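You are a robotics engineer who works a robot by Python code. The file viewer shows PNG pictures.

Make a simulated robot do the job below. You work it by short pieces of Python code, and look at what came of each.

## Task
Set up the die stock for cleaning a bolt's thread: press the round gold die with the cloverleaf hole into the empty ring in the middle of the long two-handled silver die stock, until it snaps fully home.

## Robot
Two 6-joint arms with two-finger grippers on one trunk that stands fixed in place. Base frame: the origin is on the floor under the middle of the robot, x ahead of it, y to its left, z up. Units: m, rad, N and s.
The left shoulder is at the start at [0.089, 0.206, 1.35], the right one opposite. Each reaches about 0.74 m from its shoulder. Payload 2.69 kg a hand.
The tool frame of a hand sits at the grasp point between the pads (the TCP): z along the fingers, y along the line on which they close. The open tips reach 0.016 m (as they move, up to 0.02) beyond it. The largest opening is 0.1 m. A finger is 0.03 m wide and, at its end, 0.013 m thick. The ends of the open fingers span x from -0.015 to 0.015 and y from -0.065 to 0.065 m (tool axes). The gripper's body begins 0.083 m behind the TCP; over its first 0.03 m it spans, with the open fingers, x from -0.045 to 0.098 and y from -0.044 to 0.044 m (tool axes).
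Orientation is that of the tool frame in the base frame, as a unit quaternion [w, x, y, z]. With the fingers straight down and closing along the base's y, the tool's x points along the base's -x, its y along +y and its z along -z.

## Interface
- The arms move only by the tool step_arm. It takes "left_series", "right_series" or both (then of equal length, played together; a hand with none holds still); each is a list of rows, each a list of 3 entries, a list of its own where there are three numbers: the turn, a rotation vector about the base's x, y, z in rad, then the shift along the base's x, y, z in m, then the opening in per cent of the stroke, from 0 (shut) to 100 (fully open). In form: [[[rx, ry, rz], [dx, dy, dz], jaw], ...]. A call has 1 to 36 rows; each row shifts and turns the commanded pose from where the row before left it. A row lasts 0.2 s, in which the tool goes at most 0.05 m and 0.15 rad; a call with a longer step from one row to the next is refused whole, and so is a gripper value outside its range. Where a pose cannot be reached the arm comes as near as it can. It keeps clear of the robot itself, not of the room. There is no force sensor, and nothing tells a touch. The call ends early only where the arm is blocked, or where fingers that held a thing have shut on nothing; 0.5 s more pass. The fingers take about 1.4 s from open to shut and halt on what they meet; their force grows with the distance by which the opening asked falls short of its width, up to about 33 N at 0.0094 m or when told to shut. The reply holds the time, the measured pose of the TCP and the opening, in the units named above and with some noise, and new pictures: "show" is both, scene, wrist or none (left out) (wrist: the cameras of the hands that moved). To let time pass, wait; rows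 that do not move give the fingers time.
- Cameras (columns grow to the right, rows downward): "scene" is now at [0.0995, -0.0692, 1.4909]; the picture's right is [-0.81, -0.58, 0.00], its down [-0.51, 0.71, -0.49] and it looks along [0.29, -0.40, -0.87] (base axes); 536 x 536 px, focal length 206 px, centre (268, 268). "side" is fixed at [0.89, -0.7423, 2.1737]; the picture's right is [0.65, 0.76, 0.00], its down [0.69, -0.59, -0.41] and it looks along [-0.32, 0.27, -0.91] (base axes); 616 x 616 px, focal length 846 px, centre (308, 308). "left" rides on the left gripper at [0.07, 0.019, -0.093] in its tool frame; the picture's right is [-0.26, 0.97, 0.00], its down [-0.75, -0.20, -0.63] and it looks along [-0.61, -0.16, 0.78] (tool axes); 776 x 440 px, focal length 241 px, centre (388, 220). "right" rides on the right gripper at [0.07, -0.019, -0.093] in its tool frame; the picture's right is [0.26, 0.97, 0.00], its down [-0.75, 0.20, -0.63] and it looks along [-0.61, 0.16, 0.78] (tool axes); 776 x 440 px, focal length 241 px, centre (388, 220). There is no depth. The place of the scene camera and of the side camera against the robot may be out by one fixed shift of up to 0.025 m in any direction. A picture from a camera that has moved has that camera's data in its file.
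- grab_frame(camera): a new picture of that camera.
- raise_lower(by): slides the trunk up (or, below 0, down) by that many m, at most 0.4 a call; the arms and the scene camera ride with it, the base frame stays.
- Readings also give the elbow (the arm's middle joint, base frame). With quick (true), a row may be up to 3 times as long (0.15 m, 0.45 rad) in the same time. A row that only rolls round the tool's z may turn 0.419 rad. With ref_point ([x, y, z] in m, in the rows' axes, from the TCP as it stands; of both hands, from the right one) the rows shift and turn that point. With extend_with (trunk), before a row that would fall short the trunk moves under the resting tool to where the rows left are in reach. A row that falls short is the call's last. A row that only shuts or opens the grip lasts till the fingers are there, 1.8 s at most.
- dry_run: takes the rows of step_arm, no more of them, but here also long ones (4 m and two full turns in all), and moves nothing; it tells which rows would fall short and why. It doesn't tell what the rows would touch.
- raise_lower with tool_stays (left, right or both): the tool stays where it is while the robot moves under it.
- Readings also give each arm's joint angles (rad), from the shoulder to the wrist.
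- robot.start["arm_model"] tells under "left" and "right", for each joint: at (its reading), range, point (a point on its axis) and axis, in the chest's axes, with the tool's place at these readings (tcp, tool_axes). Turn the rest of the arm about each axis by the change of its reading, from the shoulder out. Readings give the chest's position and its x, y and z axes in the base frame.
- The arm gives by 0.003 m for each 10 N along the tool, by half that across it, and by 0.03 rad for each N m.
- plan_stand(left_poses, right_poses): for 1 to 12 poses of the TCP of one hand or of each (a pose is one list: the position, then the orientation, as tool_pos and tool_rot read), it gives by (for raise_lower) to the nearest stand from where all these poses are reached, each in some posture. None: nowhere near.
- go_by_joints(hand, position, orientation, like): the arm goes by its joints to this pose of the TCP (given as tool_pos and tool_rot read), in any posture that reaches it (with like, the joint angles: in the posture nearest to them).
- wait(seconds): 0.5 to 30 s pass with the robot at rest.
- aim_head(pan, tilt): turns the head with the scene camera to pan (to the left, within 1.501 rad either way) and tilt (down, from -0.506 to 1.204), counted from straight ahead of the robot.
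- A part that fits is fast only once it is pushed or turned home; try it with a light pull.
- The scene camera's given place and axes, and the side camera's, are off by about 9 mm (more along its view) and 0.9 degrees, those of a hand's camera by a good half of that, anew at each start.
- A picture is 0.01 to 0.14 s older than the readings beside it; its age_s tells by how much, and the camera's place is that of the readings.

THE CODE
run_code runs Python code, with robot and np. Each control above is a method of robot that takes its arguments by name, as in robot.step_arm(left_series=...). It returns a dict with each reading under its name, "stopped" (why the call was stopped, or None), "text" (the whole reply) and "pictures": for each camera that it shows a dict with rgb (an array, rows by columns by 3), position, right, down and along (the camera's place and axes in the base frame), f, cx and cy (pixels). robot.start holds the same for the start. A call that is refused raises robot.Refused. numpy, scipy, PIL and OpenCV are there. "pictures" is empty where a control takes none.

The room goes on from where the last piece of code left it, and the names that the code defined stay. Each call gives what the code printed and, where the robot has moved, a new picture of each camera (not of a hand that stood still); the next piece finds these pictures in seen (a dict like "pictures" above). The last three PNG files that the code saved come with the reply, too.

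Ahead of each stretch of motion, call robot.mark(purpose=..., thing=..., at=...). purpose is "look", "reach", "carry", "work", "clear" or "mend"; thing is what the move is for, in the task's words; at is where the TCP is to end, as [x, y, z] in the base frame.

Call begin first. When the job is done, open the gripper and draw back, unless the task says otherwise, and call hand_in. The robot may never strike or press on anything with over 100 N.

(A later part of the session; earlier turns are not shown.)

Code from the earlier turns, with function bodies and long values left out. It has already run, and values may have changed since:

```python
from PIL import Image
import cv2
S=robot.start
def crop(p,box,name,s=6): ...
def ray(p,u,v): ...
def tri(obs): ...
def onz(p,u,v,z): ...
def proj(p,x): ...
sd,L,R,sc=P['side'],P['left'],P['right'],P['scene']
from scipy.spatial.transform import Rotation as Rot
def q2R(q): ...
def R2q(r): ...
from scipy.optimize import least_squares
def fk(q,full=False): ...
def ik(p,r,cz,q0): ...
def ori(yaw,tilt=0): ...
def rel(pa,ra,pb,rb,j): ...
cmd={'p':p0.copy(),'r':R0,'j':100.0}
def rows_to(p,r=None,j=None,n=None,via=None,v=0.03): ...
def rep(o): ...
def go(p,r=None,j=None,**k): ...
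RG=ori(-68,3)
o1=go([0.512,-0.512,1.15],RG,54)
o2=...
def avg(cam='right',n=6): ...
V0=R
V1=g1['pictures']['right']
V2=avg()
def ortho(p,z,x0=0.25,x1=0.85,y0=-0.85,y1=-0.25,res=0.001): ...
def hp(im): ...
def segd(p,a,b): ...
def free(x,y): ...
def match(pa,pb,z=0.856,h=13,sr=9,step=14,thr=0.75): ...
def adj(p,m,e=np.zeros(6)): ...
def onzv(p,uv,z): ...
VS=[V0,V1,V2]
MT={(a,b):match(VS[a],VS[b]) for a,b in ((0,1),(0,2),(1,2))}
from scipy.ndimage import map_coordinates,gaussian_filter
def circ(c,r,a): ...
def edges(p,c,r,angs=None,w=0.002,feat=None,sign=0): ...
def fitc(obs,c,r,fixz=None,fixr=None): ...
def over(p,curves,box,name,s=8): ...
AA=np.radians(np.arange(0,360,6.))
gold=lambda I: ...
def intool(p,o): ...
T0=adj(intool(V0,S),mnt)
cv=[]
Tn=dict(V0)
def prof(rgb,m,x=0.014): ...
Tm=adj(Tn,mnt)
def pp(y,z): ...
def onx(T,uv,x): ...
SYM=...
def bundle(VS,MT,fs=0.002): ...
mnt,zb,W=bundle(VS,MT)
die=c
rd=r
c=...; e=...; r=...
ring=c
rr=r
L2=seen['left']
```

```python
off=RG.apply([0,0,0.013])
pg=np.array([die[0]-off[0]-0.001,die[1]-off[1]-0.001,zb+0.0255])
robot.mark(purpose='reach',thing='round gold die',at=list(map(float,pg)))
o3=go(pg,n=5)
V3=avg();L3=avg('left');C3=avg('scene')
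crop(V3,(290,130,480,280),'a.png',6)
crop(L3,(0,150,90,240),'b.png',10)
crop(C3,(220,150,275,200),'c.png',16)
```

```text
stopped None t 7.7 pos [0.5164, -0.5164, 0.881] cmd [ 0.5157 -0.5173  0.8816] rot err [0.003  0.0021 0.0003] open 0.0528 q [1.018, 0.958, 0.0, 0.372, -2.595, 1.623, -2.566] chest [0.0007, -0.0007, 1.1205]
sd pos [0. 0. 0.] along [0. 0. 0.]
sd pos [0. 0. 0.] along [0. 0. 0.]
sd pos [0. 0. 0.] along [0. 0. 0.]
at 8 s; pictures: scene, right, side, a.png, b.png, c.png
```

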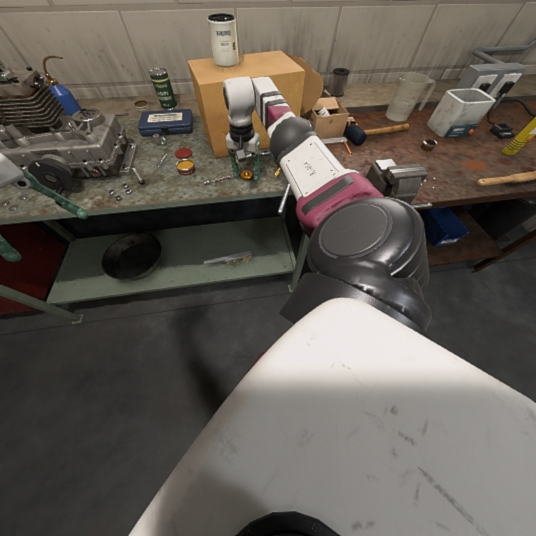

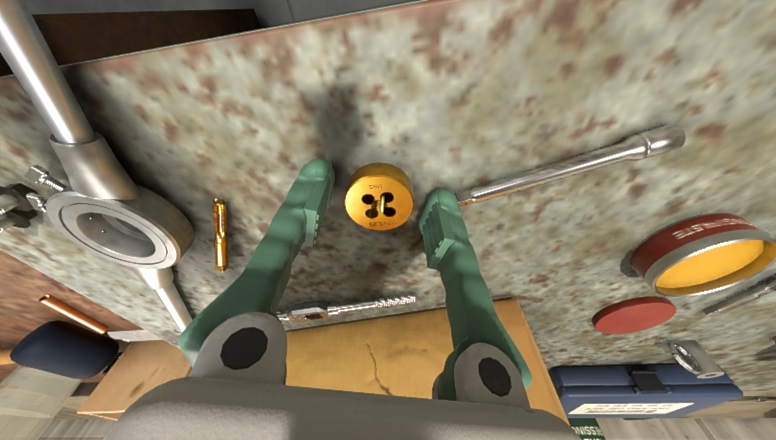

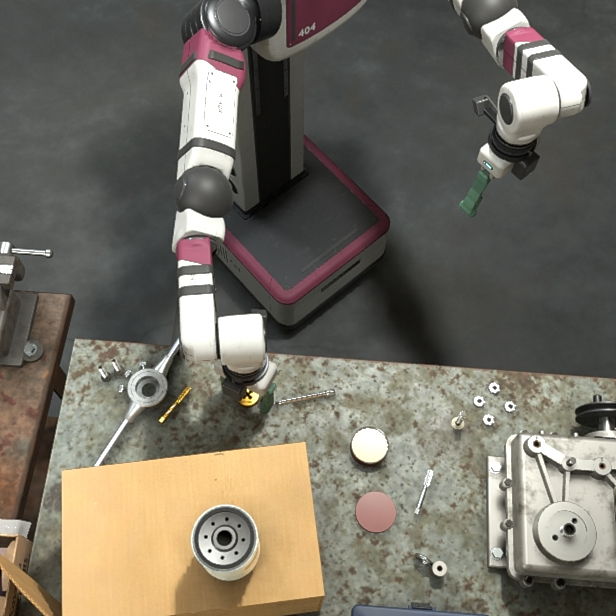

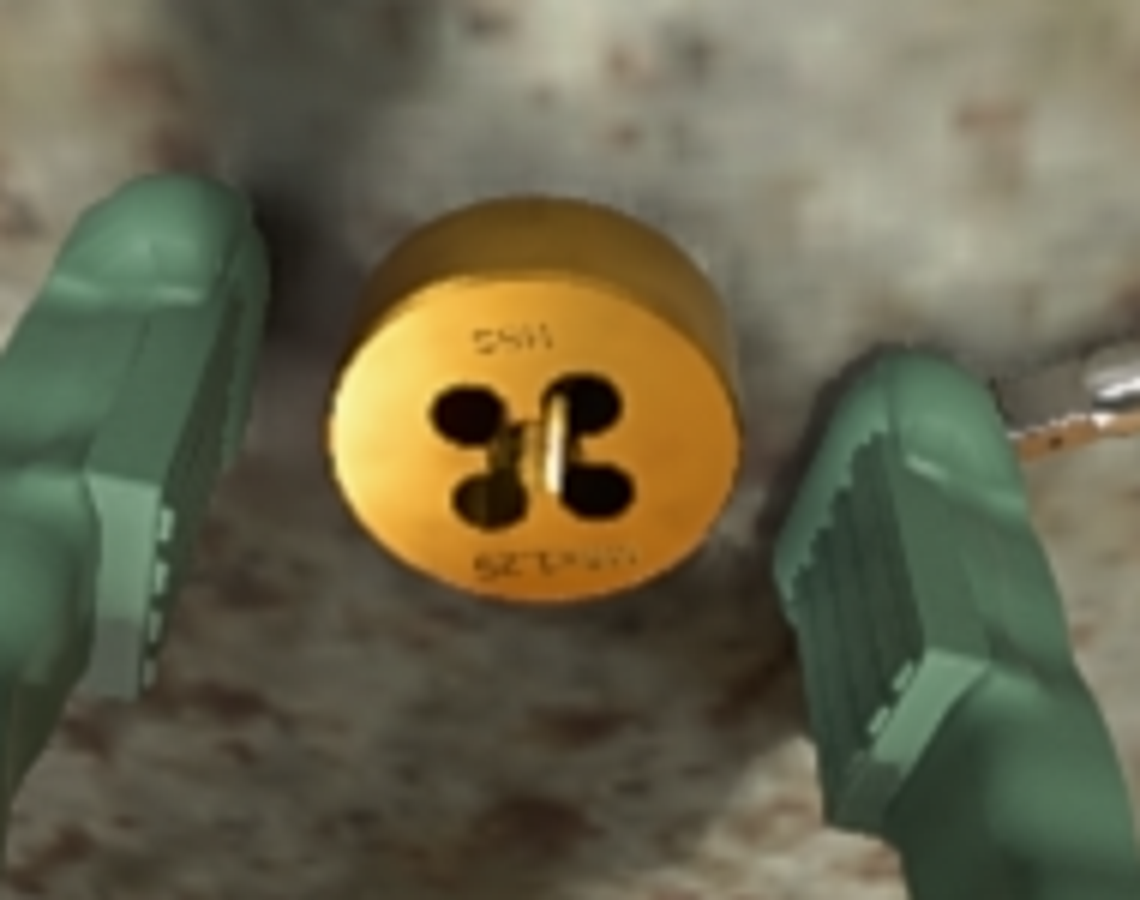

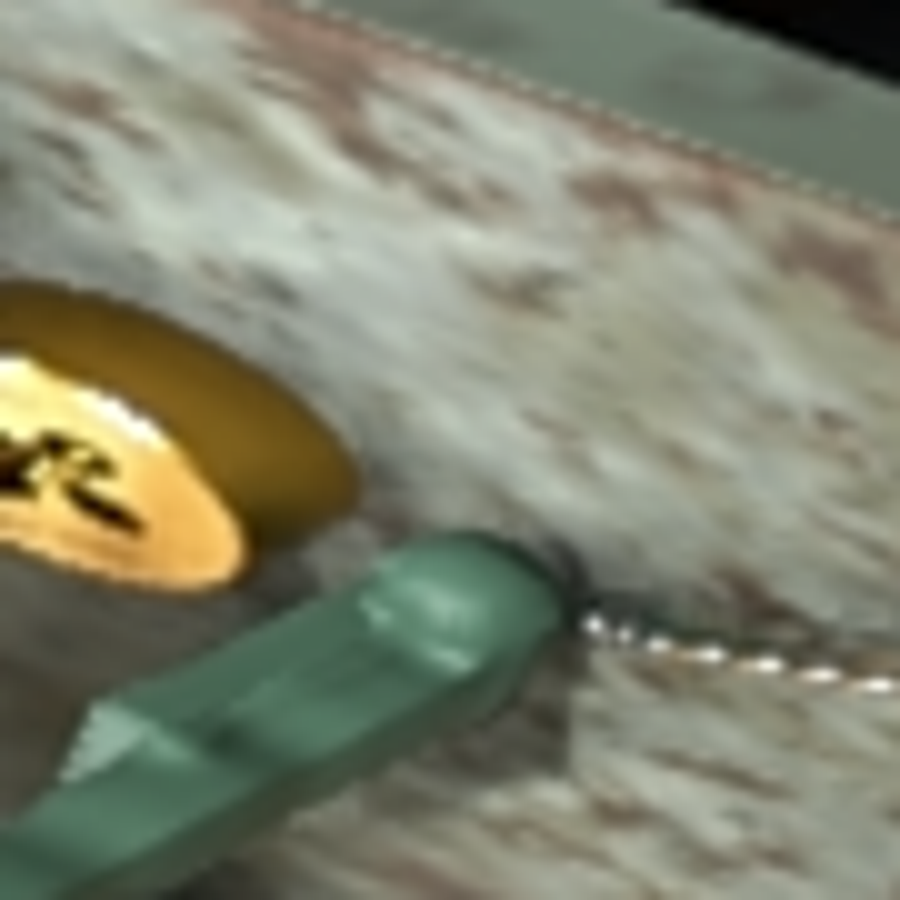

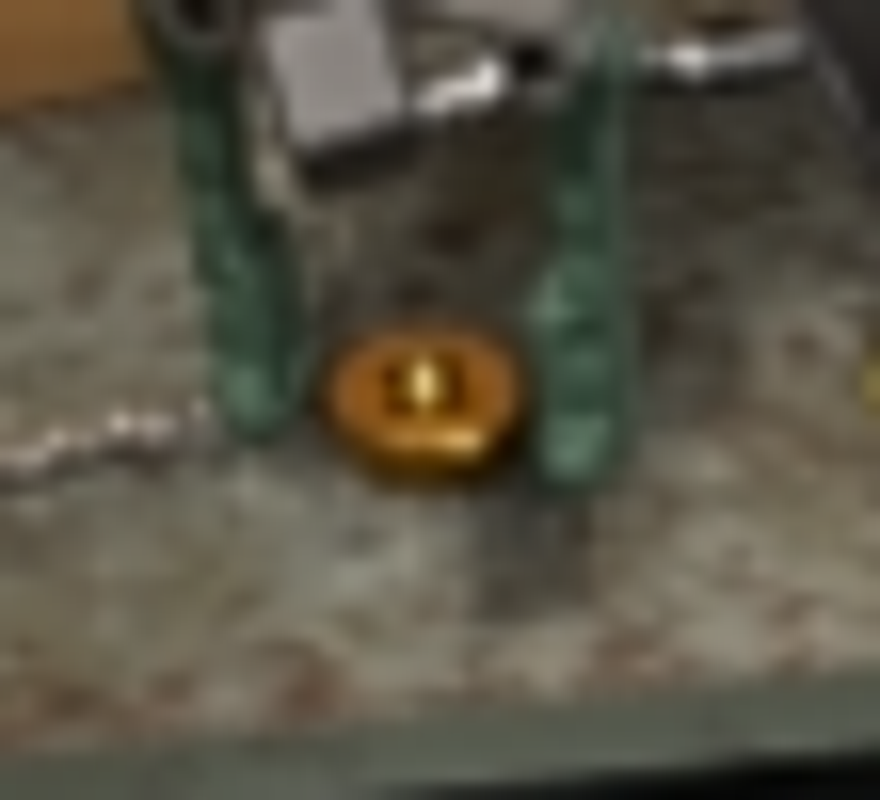

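```python
VS=[V0,V1,V2,V3]
for a in (0,1,2): MT[(a,3)]=match(W[a],adj(V3,mnt),z=zb)
print({k:len(v) for k,v in MT.items()})
mnt,zb,W=bundle(VS,MT)
c,r=die,rd
for _ in range(4): c,r,e=fitc([(p,edges(p,c,r,w=0.002,feat=gold,sign=-1)) for p in W[1:]],c,r)
die=c;rd=r;print('die top',c,r,e)
c,r=ring,rr
for _ in range(4): c,r,e=fitc([(p,edges(p,c,r,w=0.002,sign=1)) for p in W],c,r)
ring=c;rr=r;print('ring top',c,r,e)
def toolpose(w):
    T=adj(Tn,mnt)
    A=np.stack([w['right'],w['down'],w['along']],1)@np.stack([T['right'],T['down'],T['along']],1).T
    return w['position']-A@T['position'],A
tp,A=toolpose(W[3]);print('tcp',tp,'die top in tool',A.T@(die-tp))
def locate(v,refs,sp=0.003,sa=0.006,it=2,**k):
    for _ in range(it):
        X=[];U=[]
        for w in refs:
            mt=match(w,v,z=zb,**k)
            if len(mt): X.append(onzv(w,mt[:,:2],zb));U.append(mt[:,2:])
        X=np.vstack(X);U=np.vstack(U)
        def f(e):
            d=(onzv(adj(v,np.zeros(7),e),U,zb)-X)[:,:2].ravel()/0.0005
            return np.r_[e[:3]/sp,e[3:]/sa,d/(1+d*d/2)**.25]
        s=least_squares(f,np.zeros(6),x_scale=0.001);v=adj(v,np.zeros(7),s.x)
        print('n',len(X),'e',s.x,'med mm',0.5*np.median(np.abs(s.fun[6:])))
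    return v
WL=locate(L3,W[1:3],sr=16,thr=0.65)
tips=np.array([[x,y*0.034,0.02] for x in np.linspace(-.015,.015,11) for y in (-1,1)])@A.T+tp
arc=np.array([[x,y*0.034+0.0065*np.cos(a),0.0135+0.0065*np.sin(a)] for a in np.linspace(0,np.pi,9) for x in (-.013,.013) for y in (-1,1)])@A.T+tp
cv=[(circ(die,rd,AA),(255,0,0)),(circ([die[0],die[1],zb+.001],.019,AA),(0,0,255)),(tips,(255,0,255)),(arc,(255,255,0))]
over(WL,cv,(0,150,90,240),'a.png',10);over(W[3],cv,(290,130,480,280),'b.png',6)
```

```text
{(0, 1): 185, (0, 2): 99, (1, 2): 189, (0, 3): 66, (1, 3): 142, (2, 3): 141}
mount [ 0.0051 -0.0008 -0.004   0.0002 -0.0046 -0.0039  0.0015] z 0.8556231859790793 cam in tool [ 0.0744 -0.0147 -0.0956] 
sd [0.0003 0.0012 0.0019 0.0011 0.0016 0.0015 0.0013 0.0021] 
E [[ 0.     -0.0002 -0.0002  0.001   0.001  -0.0004]
 [ 0.0004 -0.0004 -0.0003 -0.0005 -0.0003  0.0007]
 [ 0.0002  0.0005 -0.     -0.0001  0.0003 -0.0001]
 [-0.0006  0.0001  0.0005 -0.0008  0.0007 -0.0006]] 
sym [-0.9049  0.0191 -0.0772  0.3973  0.0347 -0.0759  1.2633  0.2213 -0.7708
 -0.3222  0.407   0.1292]
die top [ 0.5173 -0.5172  0.8701] 0.018540618769469237 0.10113072167342377
ring top [ 0.4045 -0.6332  0.873 ] 0.019381133401943397 0.19642557839013794
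tcp [ 0.5173 -0.5158  0.881 ] die top in tool [-0.0007 -0.0005  0.011 ]
n 253 e [ 0.0088 -0.0039 -0.0064 -0.0046  0.0015 -0.0072] med mm 0.09131914391750268
n 248 e [ 0.      0.      0.0001  0.0001  0.     -0.0001] med mm 0.0828914142122818
at 8 s; pictures: a.png, b.png
```

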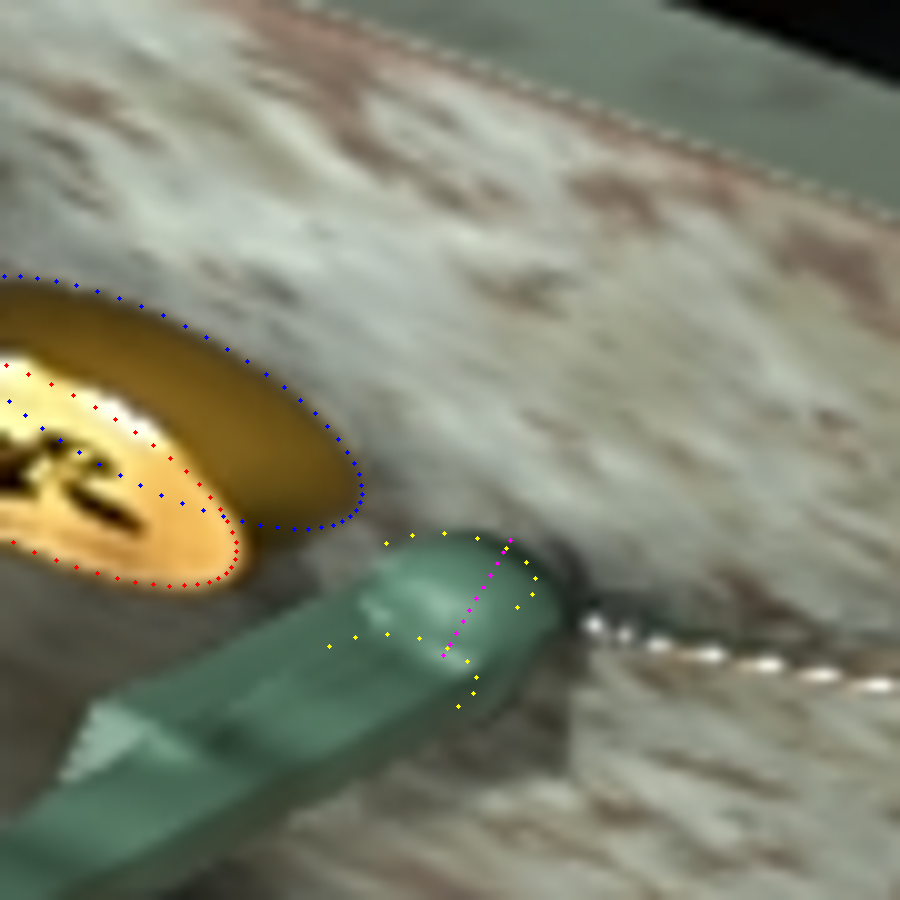

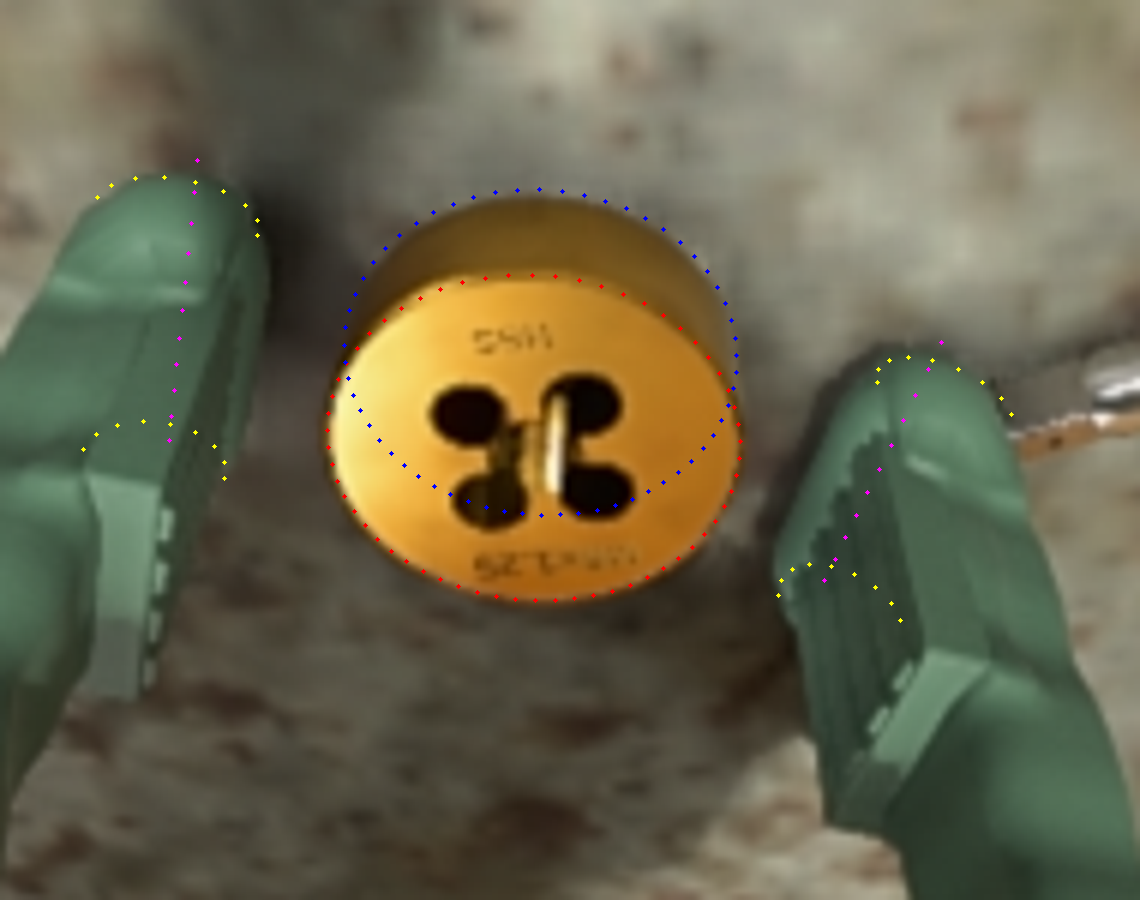

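```python
robot.mark(purpose='reach',thing='round gold die',at=list(map(float,cmd['p']+[0,0,0.001])))
o4=robot.step_arm(right_series=[[[0,0,0],[0,0,0.001],46],[[0,0,0],[0,0,0],30],[[0,0,0],[0,0,0],30]],show='wrist')
cmd['p']=cmd['p']+[0,0,0.001];cmd['j']=30;rep(o4)
V4=avg();L4=avg('left')
W4=locate(adj(V4,mnt),W[2:],sp=0.001,sa=0.002)
c,r=die,rd
for _ in range(4): c,r,e=fitc([(W4,edges(W4,c,r,w=0.0015,feat=gold,sign=-1))],c,r,fixz=die[2])
print(c,r,e,toolpose(W4)[0])
cv=[(circ(die,rd,AA),(255,0,0)),(circ([die[0],die[1],zb+.001],.019,AA),(0,0,255))]
over(dict(WL,rgb=L4['rgb']),cv,(0,150,90,240),'a.png',10);over(W4,cv,(290,130,480,280),'b.png',6)
```

```text
stopped None t 8.9 pos [0.5173, -0.5171, 0.8828] cmd [ 0.5157 -0.5173  0.8826] rot err [-0.0015  0.0027  0.0019] open 0.0377 q [1.023, 0.958, 0.0, 0.368, -2.599, 1.623, -2.566] chest [0.0008, -0.0007, 1.1205]
sd pos [0. 0. 0.] along [0. 0. 0.]
sd pos [0. 0. 0.] along [0. 0. 0.]
n 402 e [-0.0007 -0.0001  0.      0.0007 -0.0007  0.0005] med mm 0.09455924924604808
n 405 e [0.     0.     0.     0.0001 0.0001 0.    ] med mm 0.08291033446254059
[ 0.5178 -0.517   0.8701] 0.018543748964709894 0.08719274716564689 [ 0.5176 -0.5159  0.8816]
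at 9 s; pictures: scene, right, side, a.png, b.png
```

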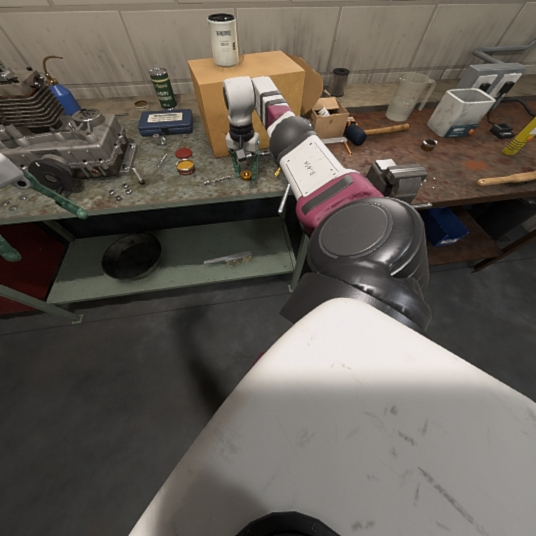

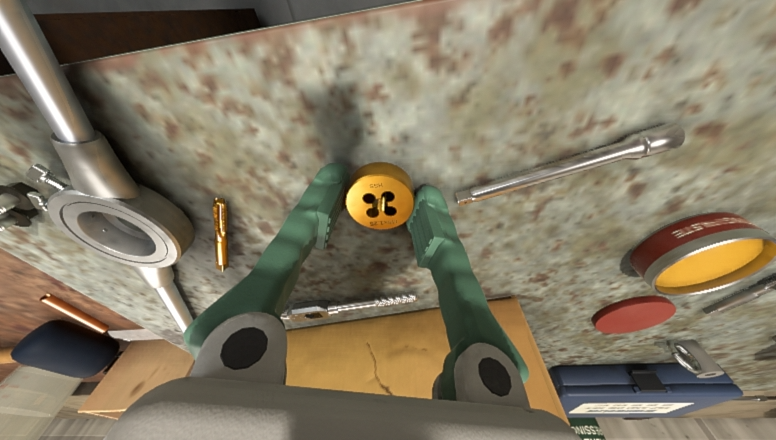

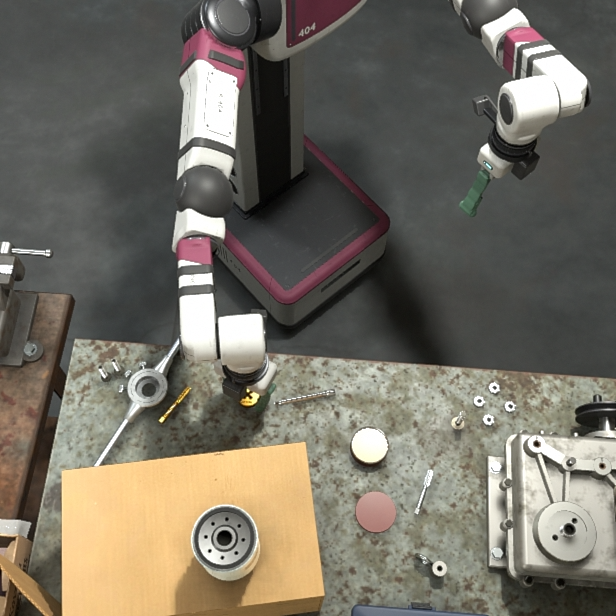

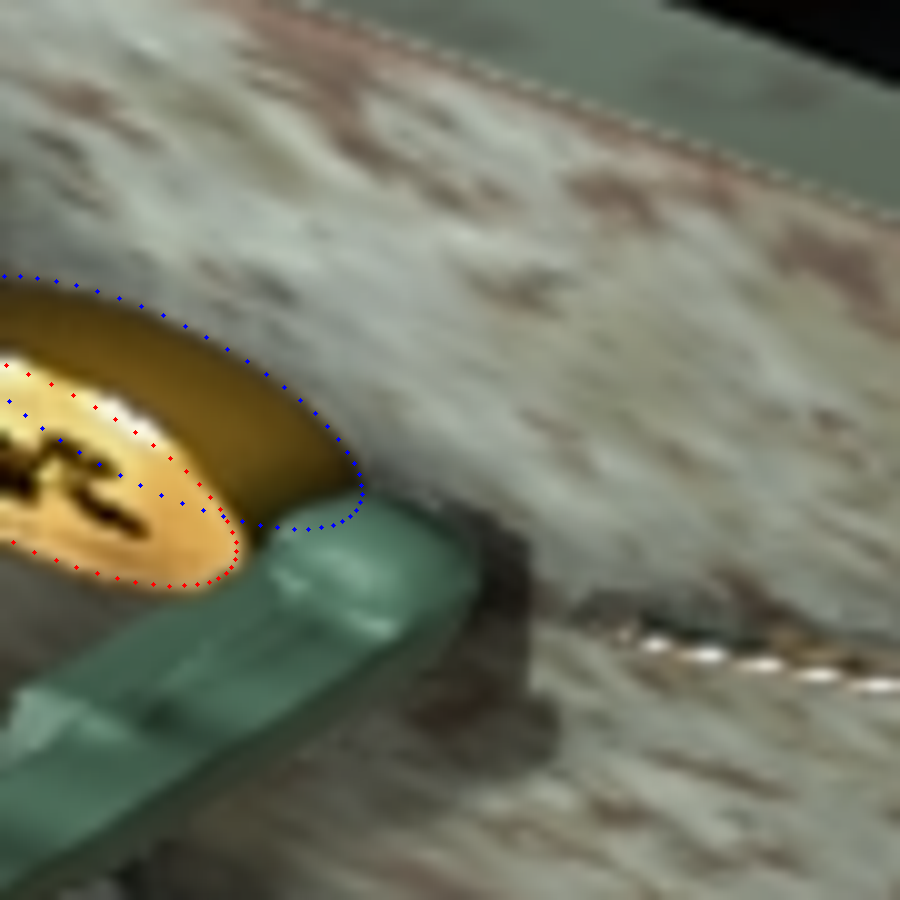

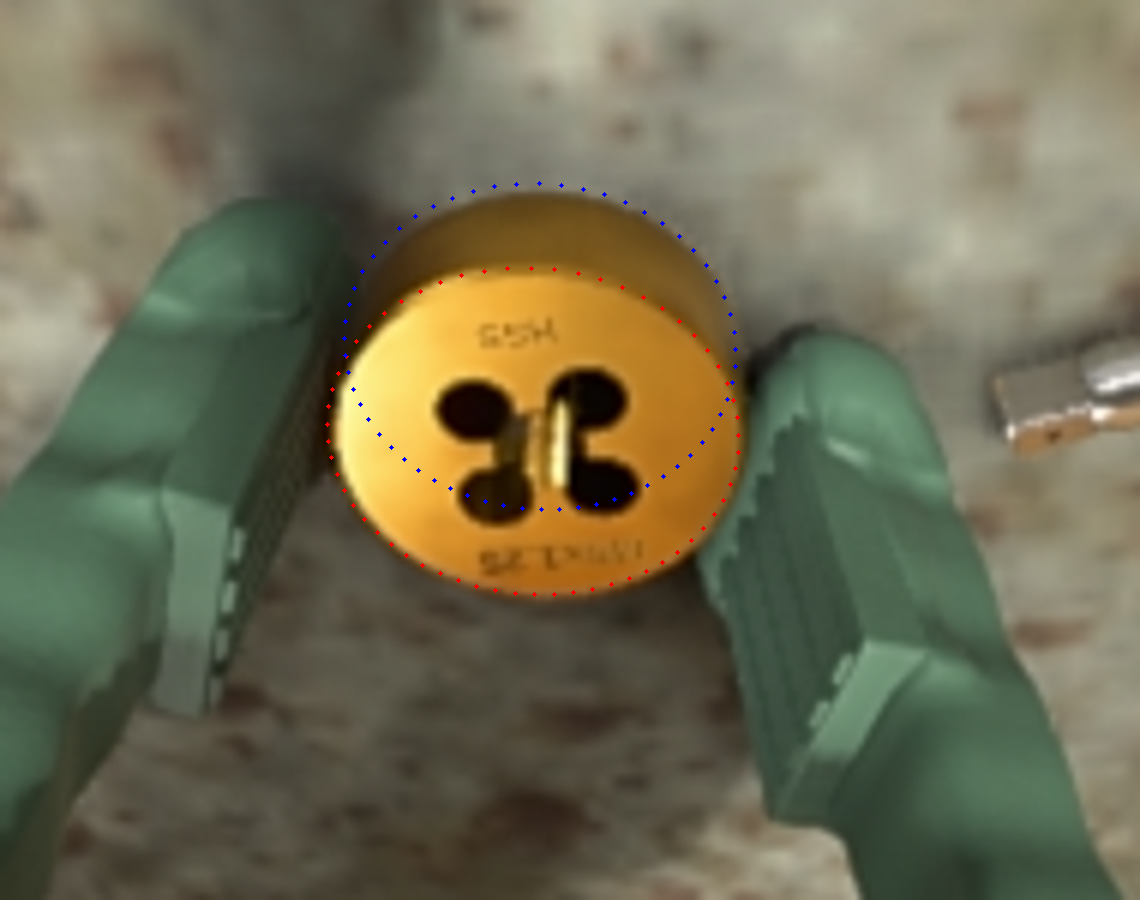

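```python
die4=c.copy();pgrip=cmd['p'].copy()
print('bolts rel ring, tool axes',RG.inv().apply(onz(W[0],20+385/4,90+115/4,zb+.005)-ring),RG.inv().apply(onz(W[0],20+470/4,90+147/4,zb+.005)-ring))
ph=pgrip+[ring[0]-die4[0],ring[1]-die4[1],ring[2]-zb+0.008]
via=[pgrip+[0,0,0.07],ph+[0,0,0.045]]
rows,_=rows_to(ph,via=via,n=14)
d=robot.dry_run(right_series=rows)['text'];print(d)
if 'every row' in d:
    robot.mark(purpose='carry',thing='round gold die to the ring of the die stock',at=list(map(float,ph)))
    o5=go(ph,via=via,n=14)
    V5=avg()
    crop(V5,(290,110,480,270),'a.png',6)
```

```text
bolts rel ring, tool axes [-0.0156 -0.0707  0.0133] [ 0.0037 -0.0583  0.0122]
every row is in reach
stopped None t 12.2 pos [0.4041, -0.6316, 0.9075] cmd [ 0.4023 -0.6334  0.908 ] rot err [0.003  0.0022 0.003 ] open 0.0377 q [0.794, 1.264, 0.0, 0.375, -2.347, 1.644, -2.834] chest [0.0009, -0.0009, 1.1205]
sd pos [0. 0. 0.] along [0. 0. 0.]
at 12 s; pictures: scene, right, side, a.png
```

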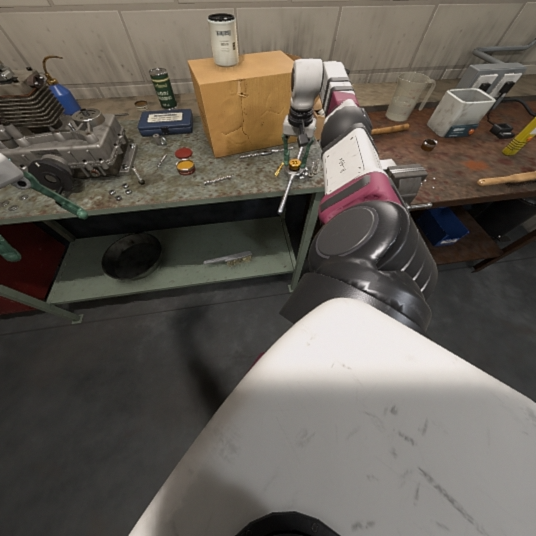

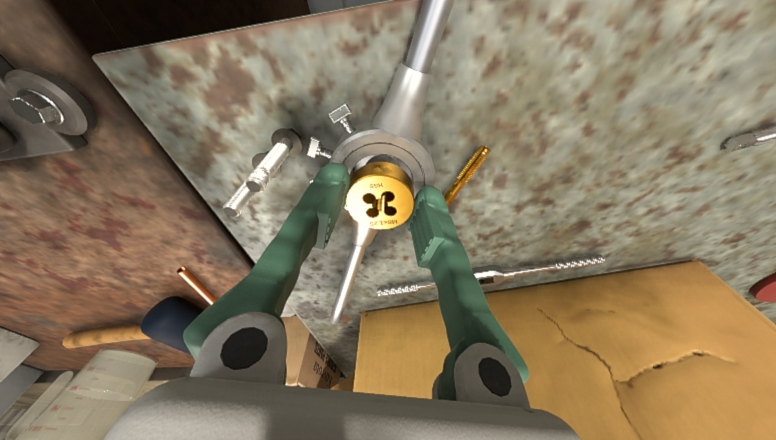

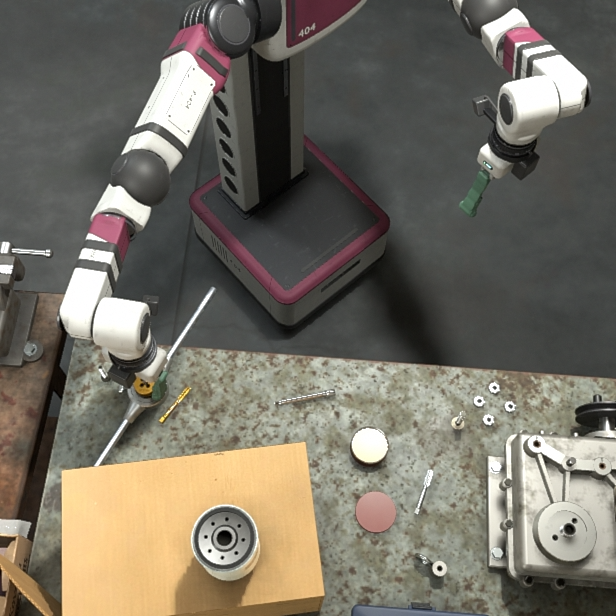

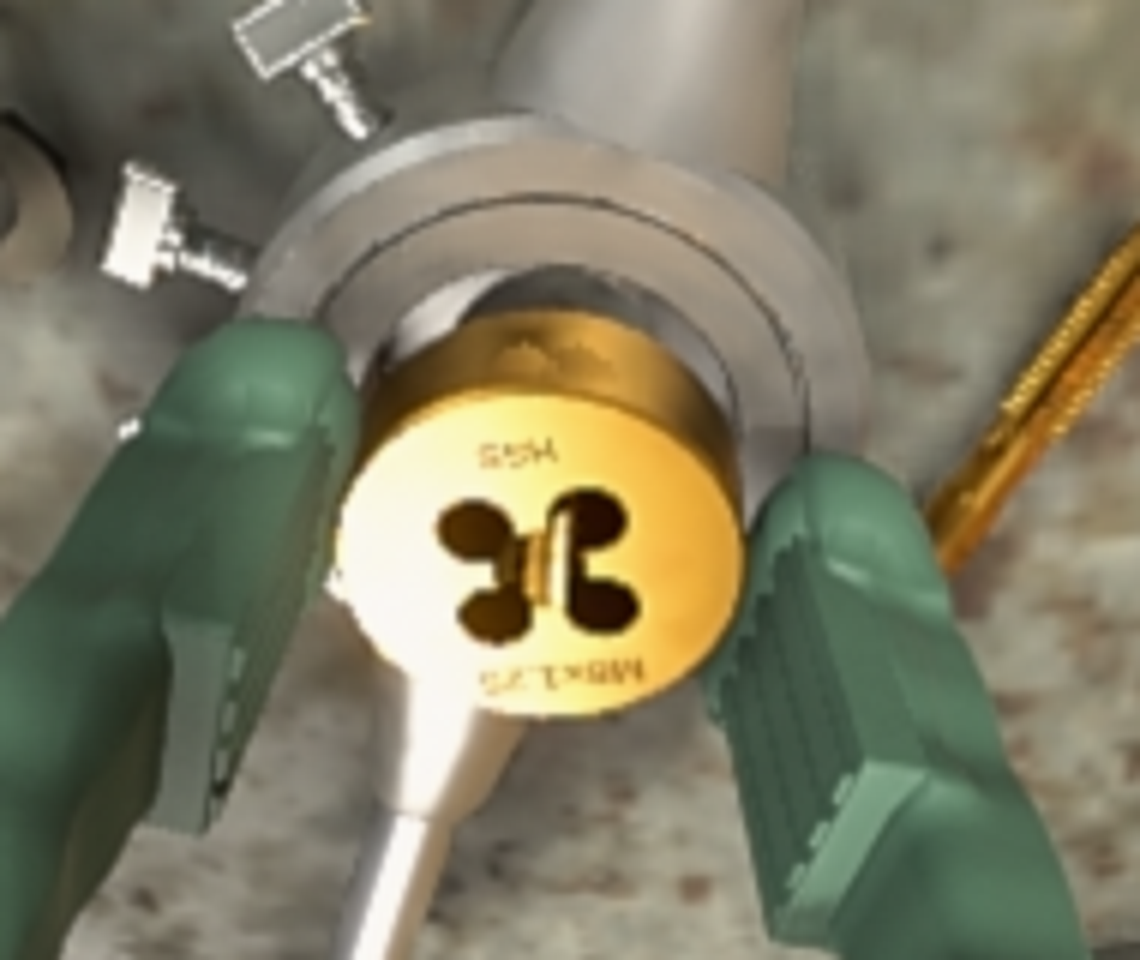

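```python
W5=locate(adj(V5,mnt),W,sp=0.001,sa=0.002)
VS=[V0,V1,V2,V3,V4,V5];Wt=W+[W4,W5]
MT={(a,b):match(Wt[a],Wt[b],z=zb,thr=0.8) for a in range(6) for b in range(a+1,6)}
mnt,zb,W=bundle(VS,MT)
def valley(p,c,r,angs=None,w=0.0012):
    a=np.radians(np.arange(0,360,4.) if angs is None else np.array(angs,float))
    F=gaussian_filter(p['rgb'].astype(float).mean(-1),0.5)
    rs=np.linspace(r-w,r+w,41)
    uv=np.stack([proj(p,circ(c,x,a)) for x in rs],1)
    k=map_coordinates(F,[uv[...,1],uv[...,0]],order=3).argmin(1);ok=(k>1)&(k<39)
    return uv[np.arange(len(a)),k][ok]
vis=np.arange(45,175,3.)
c,r=ring,0.0265
for _ in range(4): c,r,e=fitc([(p,valley(p,c,r)) for p in W[2:5]]+[(W[5],valley(W[5],c,r,vis))],c,r)
print('groove',c,r,e);rg=r;ringg=c
c,r=ringg,rr
for _ in range(4): c,r,e=fitc([(p,edges(p,c,r,w=0.0015,sign=1)) for p in W[:5]],c,r)
print('bore',c,r,e)
print('groove in 5',fitc([(W[5],valley(W[5],ringg,rg,vis))],ringg,rg,fixz=ringg[2]))
c,r=die,rd
for _ in range(4): c,r,e=fitc([(p,edges(p,c,r,w=0.002,feat=gold,sign=-1)) for p in W[1:4]],c,r)
die=c;rd=r;print('die before',c,r)
for _ in range(4): c,r,e=fitc([(W[4],edges(W[4],c,r,w=0.0015,feat=gold,sign=-1))],c,r,fixz=die[2])
tp4,A4=toolpose(W[4]);dtop=A4.T@(c-tp4);dbot=A4.T@(np.r_[c[:2],zb]-tp4)
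tp5,A5=toolpose(W[5]);print('tcp',tp4,tp5,'die top',tp5+A5@dtop,'bottom',tp5+A5@dbot,'rot',Rot.from_matrix(A5@A4.T).as_rotvec())
cv=[(circ(tp5+A5@dtop,rd,AA),(255,0,0)),(circ(tp5+A5@dbot,rd,AA),(0,0,255)),(circ(ringg,rr,AA),(0,255,0)),(circ(ringg,rg,AA),(0,255,255))]
over(W[5],cv,(325,120,445,240),'a.png',9)
over(W[4],[(circ(c,rd,AA),(255,0,0)),(circ(np.r_[c[:2],zb],rd,AA),(0,0,255))],(325,120,445,240),'b.png',9)
over(W[4],[(circ(ringg,rr,AA),(0,255,0)),(circ(ringg,rg,AA),(0,255,255))],(30,170,200,280),'c.png',7)
```

```text
n 213 e [-0.0005 -0.      0.0001  0.      0.0004 -0.0005] med mm 0.08691769794284834
n 215 e [ 0.      0.     -0.     -0.      0.     -0.0001] med mm 0.07147813501073072
mount [ 0.0049 -0.0007 -0.0047  0.0003 -0.0038 -0.0043  0.0017] z 0.8564345309844328 cam in tool [ 0.0747 -0.0149 -0.0962] 
sd [0.0003 0.0011 0.0018 0.0009 0.0014 0.0014 0.0012 0.002 ] 
E [[ 0.0004 -0.0004 -0.0002  0.0014  0.0011 -0.0001]
 [ 0.0004 -0.0004 -0.0006 -0.0004 -0.      0.0008]
 [ 0.0004  0.0005  0.     -0.0002  0.0006 -0.0002]
 [-0.0005  0.0002  0.0006 -0.0012  0.0007 -0.0008]
 [-0.0006 -0.      0.0001  0.0005 -0.0004  0.0003]
 [-0.0001  0.0001  0.     -0.0004  0.0004 -0.0003]] 
sym [-1.1233  0.0216 -0.1774  0.1766 -0.1101 -0.2122  1.1082  0.1341 -0.9586
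 -0.3824  0.4106  0.1468]
groove [ 0.4044 -0.6328  0.8741] 0.026046814234356244 0.12002944474281095
bore [ 0.4044 -0.6327  0.8738] 0.01936510403246996 0.15117015297756892
groove in 5 (array([ 0.4045, -0.6327,  0.8741]), np.float64(0.025844927140755588), np.float64(0.05782319787224488))
die before [ 0.517  -0.5168  0.8708] 0.018514758308795655
tcp [ 0.5176 -0.5159  0.8817] [ 0.4041 -0.6312  0.9071] die top [ 0.404  -0.632   0.8962] bottom [ 0.404  -0.6319  0.8818] rot [0.002  0.0008 0.0013]
at 12 s; pictures: a.png, b.png, c.png
```

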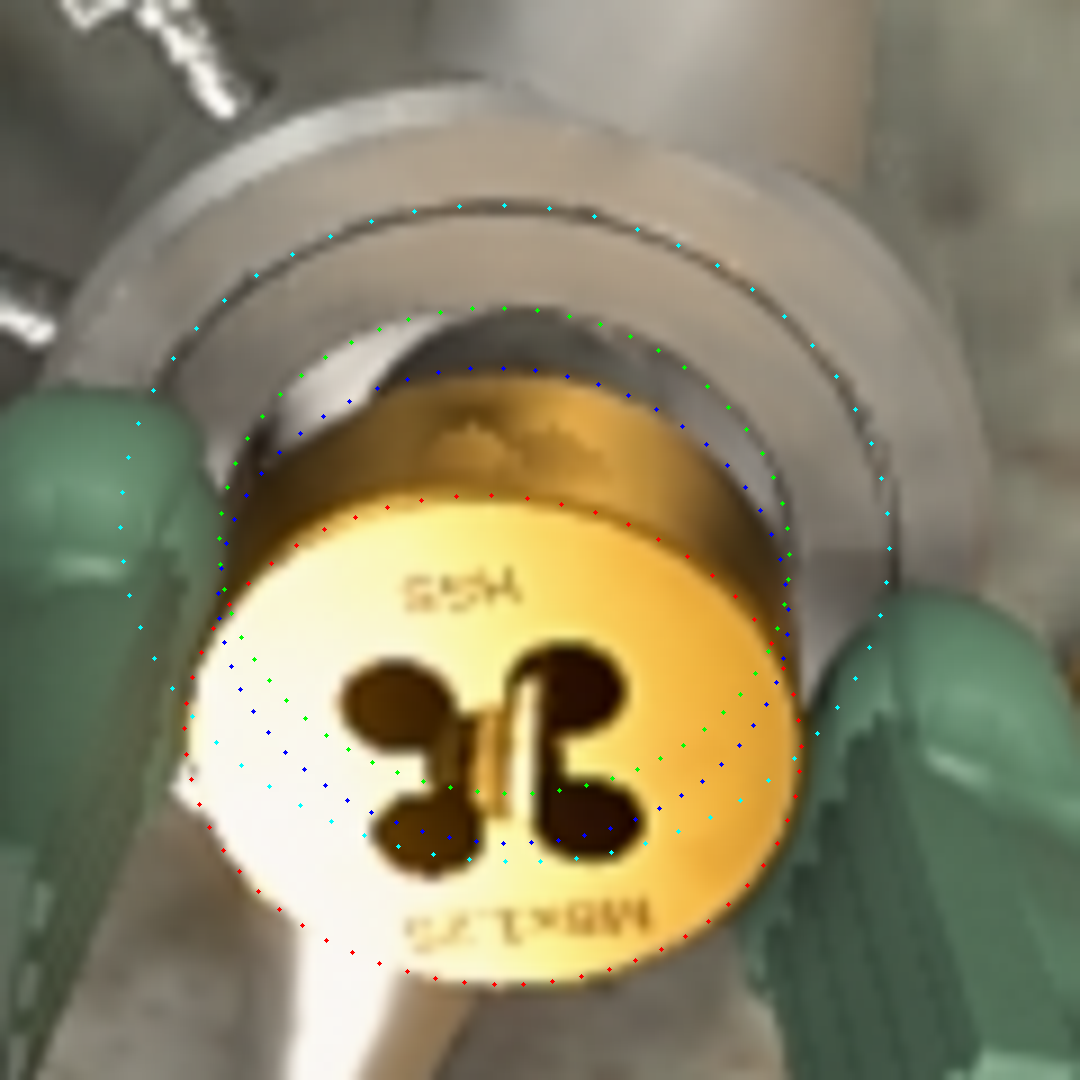

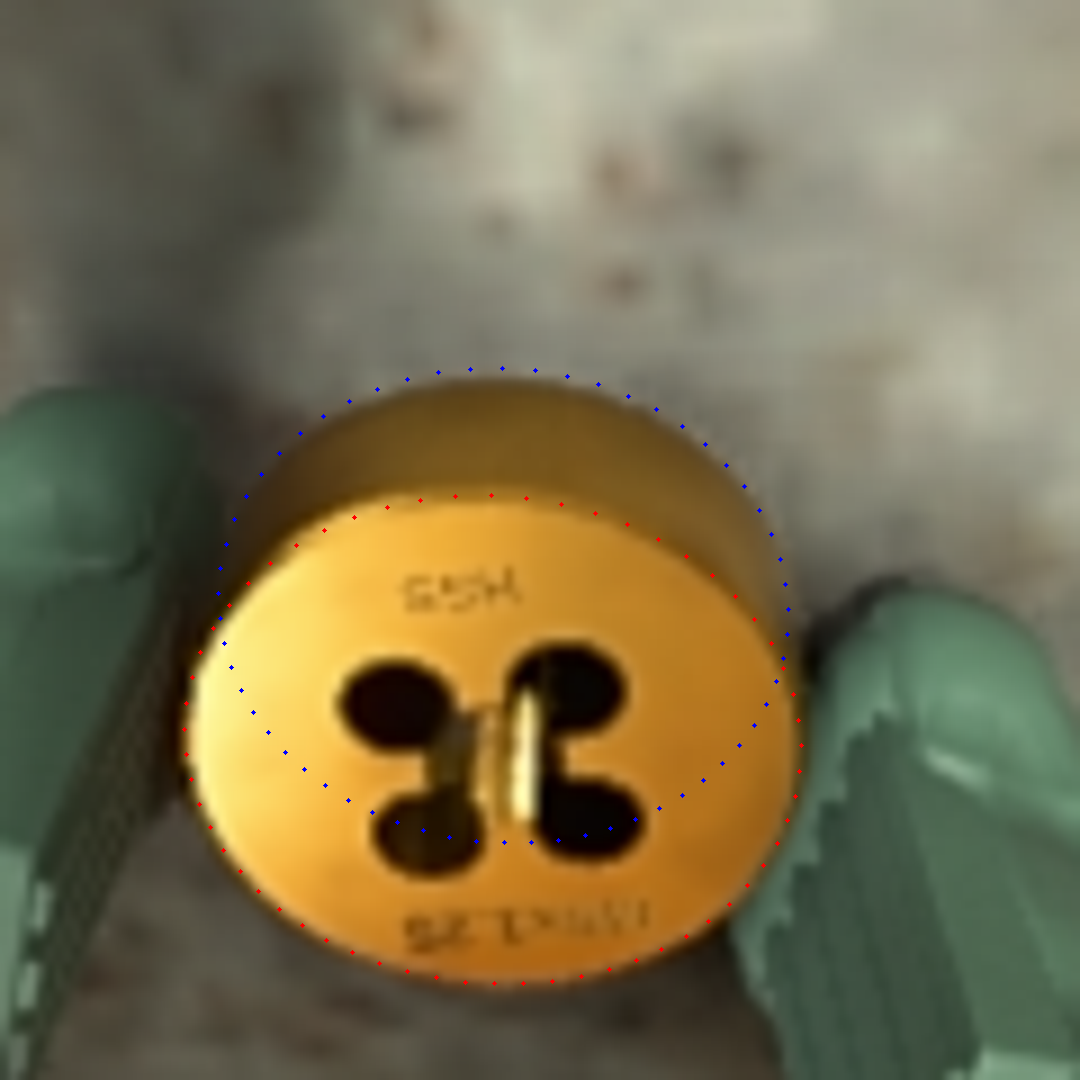

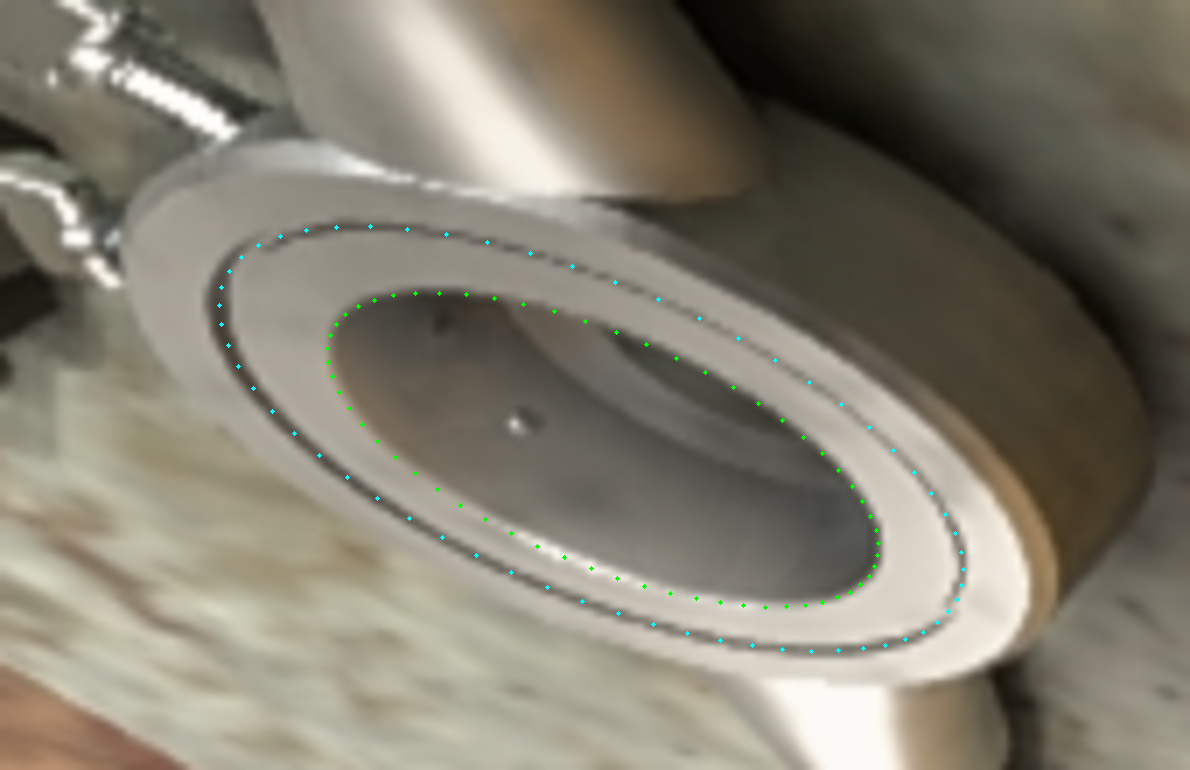

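```python
ring=np.array([0.4044,-0.6327,0.874])
pi_=cmd['p']+[0.0003,-0.0007,-0.0122]
robot.mark(purpose='carry',thing='round gold die into the ring of the die stock',at=list(map(float,pi_)))
o6=go(pi_,via=[pi_+[0,0,0.011],pi_+[0,0,0.006]],n=6)
def look(name='a.png',held=True):
    v=robot.grab_frame(camera='right')['pictures']['right']
    w=locate(adj(v,mnt),W[1:],sp=0.001,sa=0.002,it=2)
    tp,A=toolpose(w);print('tcp',tp,'tcp-cmd',tp-cmd['p'],'rot',Rot.from_matrix(A@cmd['r'].as_matrix().T).as_rotvec())
    cv=[(circ(ring,rr,AA),(0,255,0)),(circ(ring,rg,AA),(0,255,255))]
    if held:
        print('die bottom',tp+A@dbot);cv.append((circ(tp+A@dtop,rd,AA),(255,0,0)))
    print('groove',fitc([(w,valley(w,ring,rg,np.arange(70,150,3.)))],ring,rg,fixz=ring[2],fixr=rg))
    over(w,cv,(320,130,440,250),name,9);return w
print('free tcp-cmd',tp5-ph)
W6=look()
```

```text
stopped None t 13.5 pos [0.4033, -0.6322, 0.8981] cmd [ 0.4026 -0.6341  0.8958] rot err [-0.001  -0.      0.0019] open 0.0377 q [0.785, 1.251, 0.0, 0.353, -2.346, 1.613, -2.845] chest [-0.0003, 0.0013, 1.1203]
free tcp-cmd [ 0.0018  0.0022 -0.0009]
n 341 e [-0.0009  0.0001 -0.0013 -0.0014  0.0002  0.0013] med mm 0.09839875938958004
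n 340 e [ 0.     -0.0001  0.0001  0.0006  0.0005 -0.0001] med mm 0.07838365850388382
tcp [ 0.4037 -0.6312  0.8979] tcp-cmd [0.0011 0.003  0.0021] rot [0.0017 0.0017 0.0021]
die bottom [ 0.4036 -0.6319  0.8726]
groove (array([ 0.4045, -0.633 ,  0.874 ]), np.float64(0.026046814234356244), np.float64(0.04217454949879268))
at 14 s; pictures: scene, right, side, a.png
```

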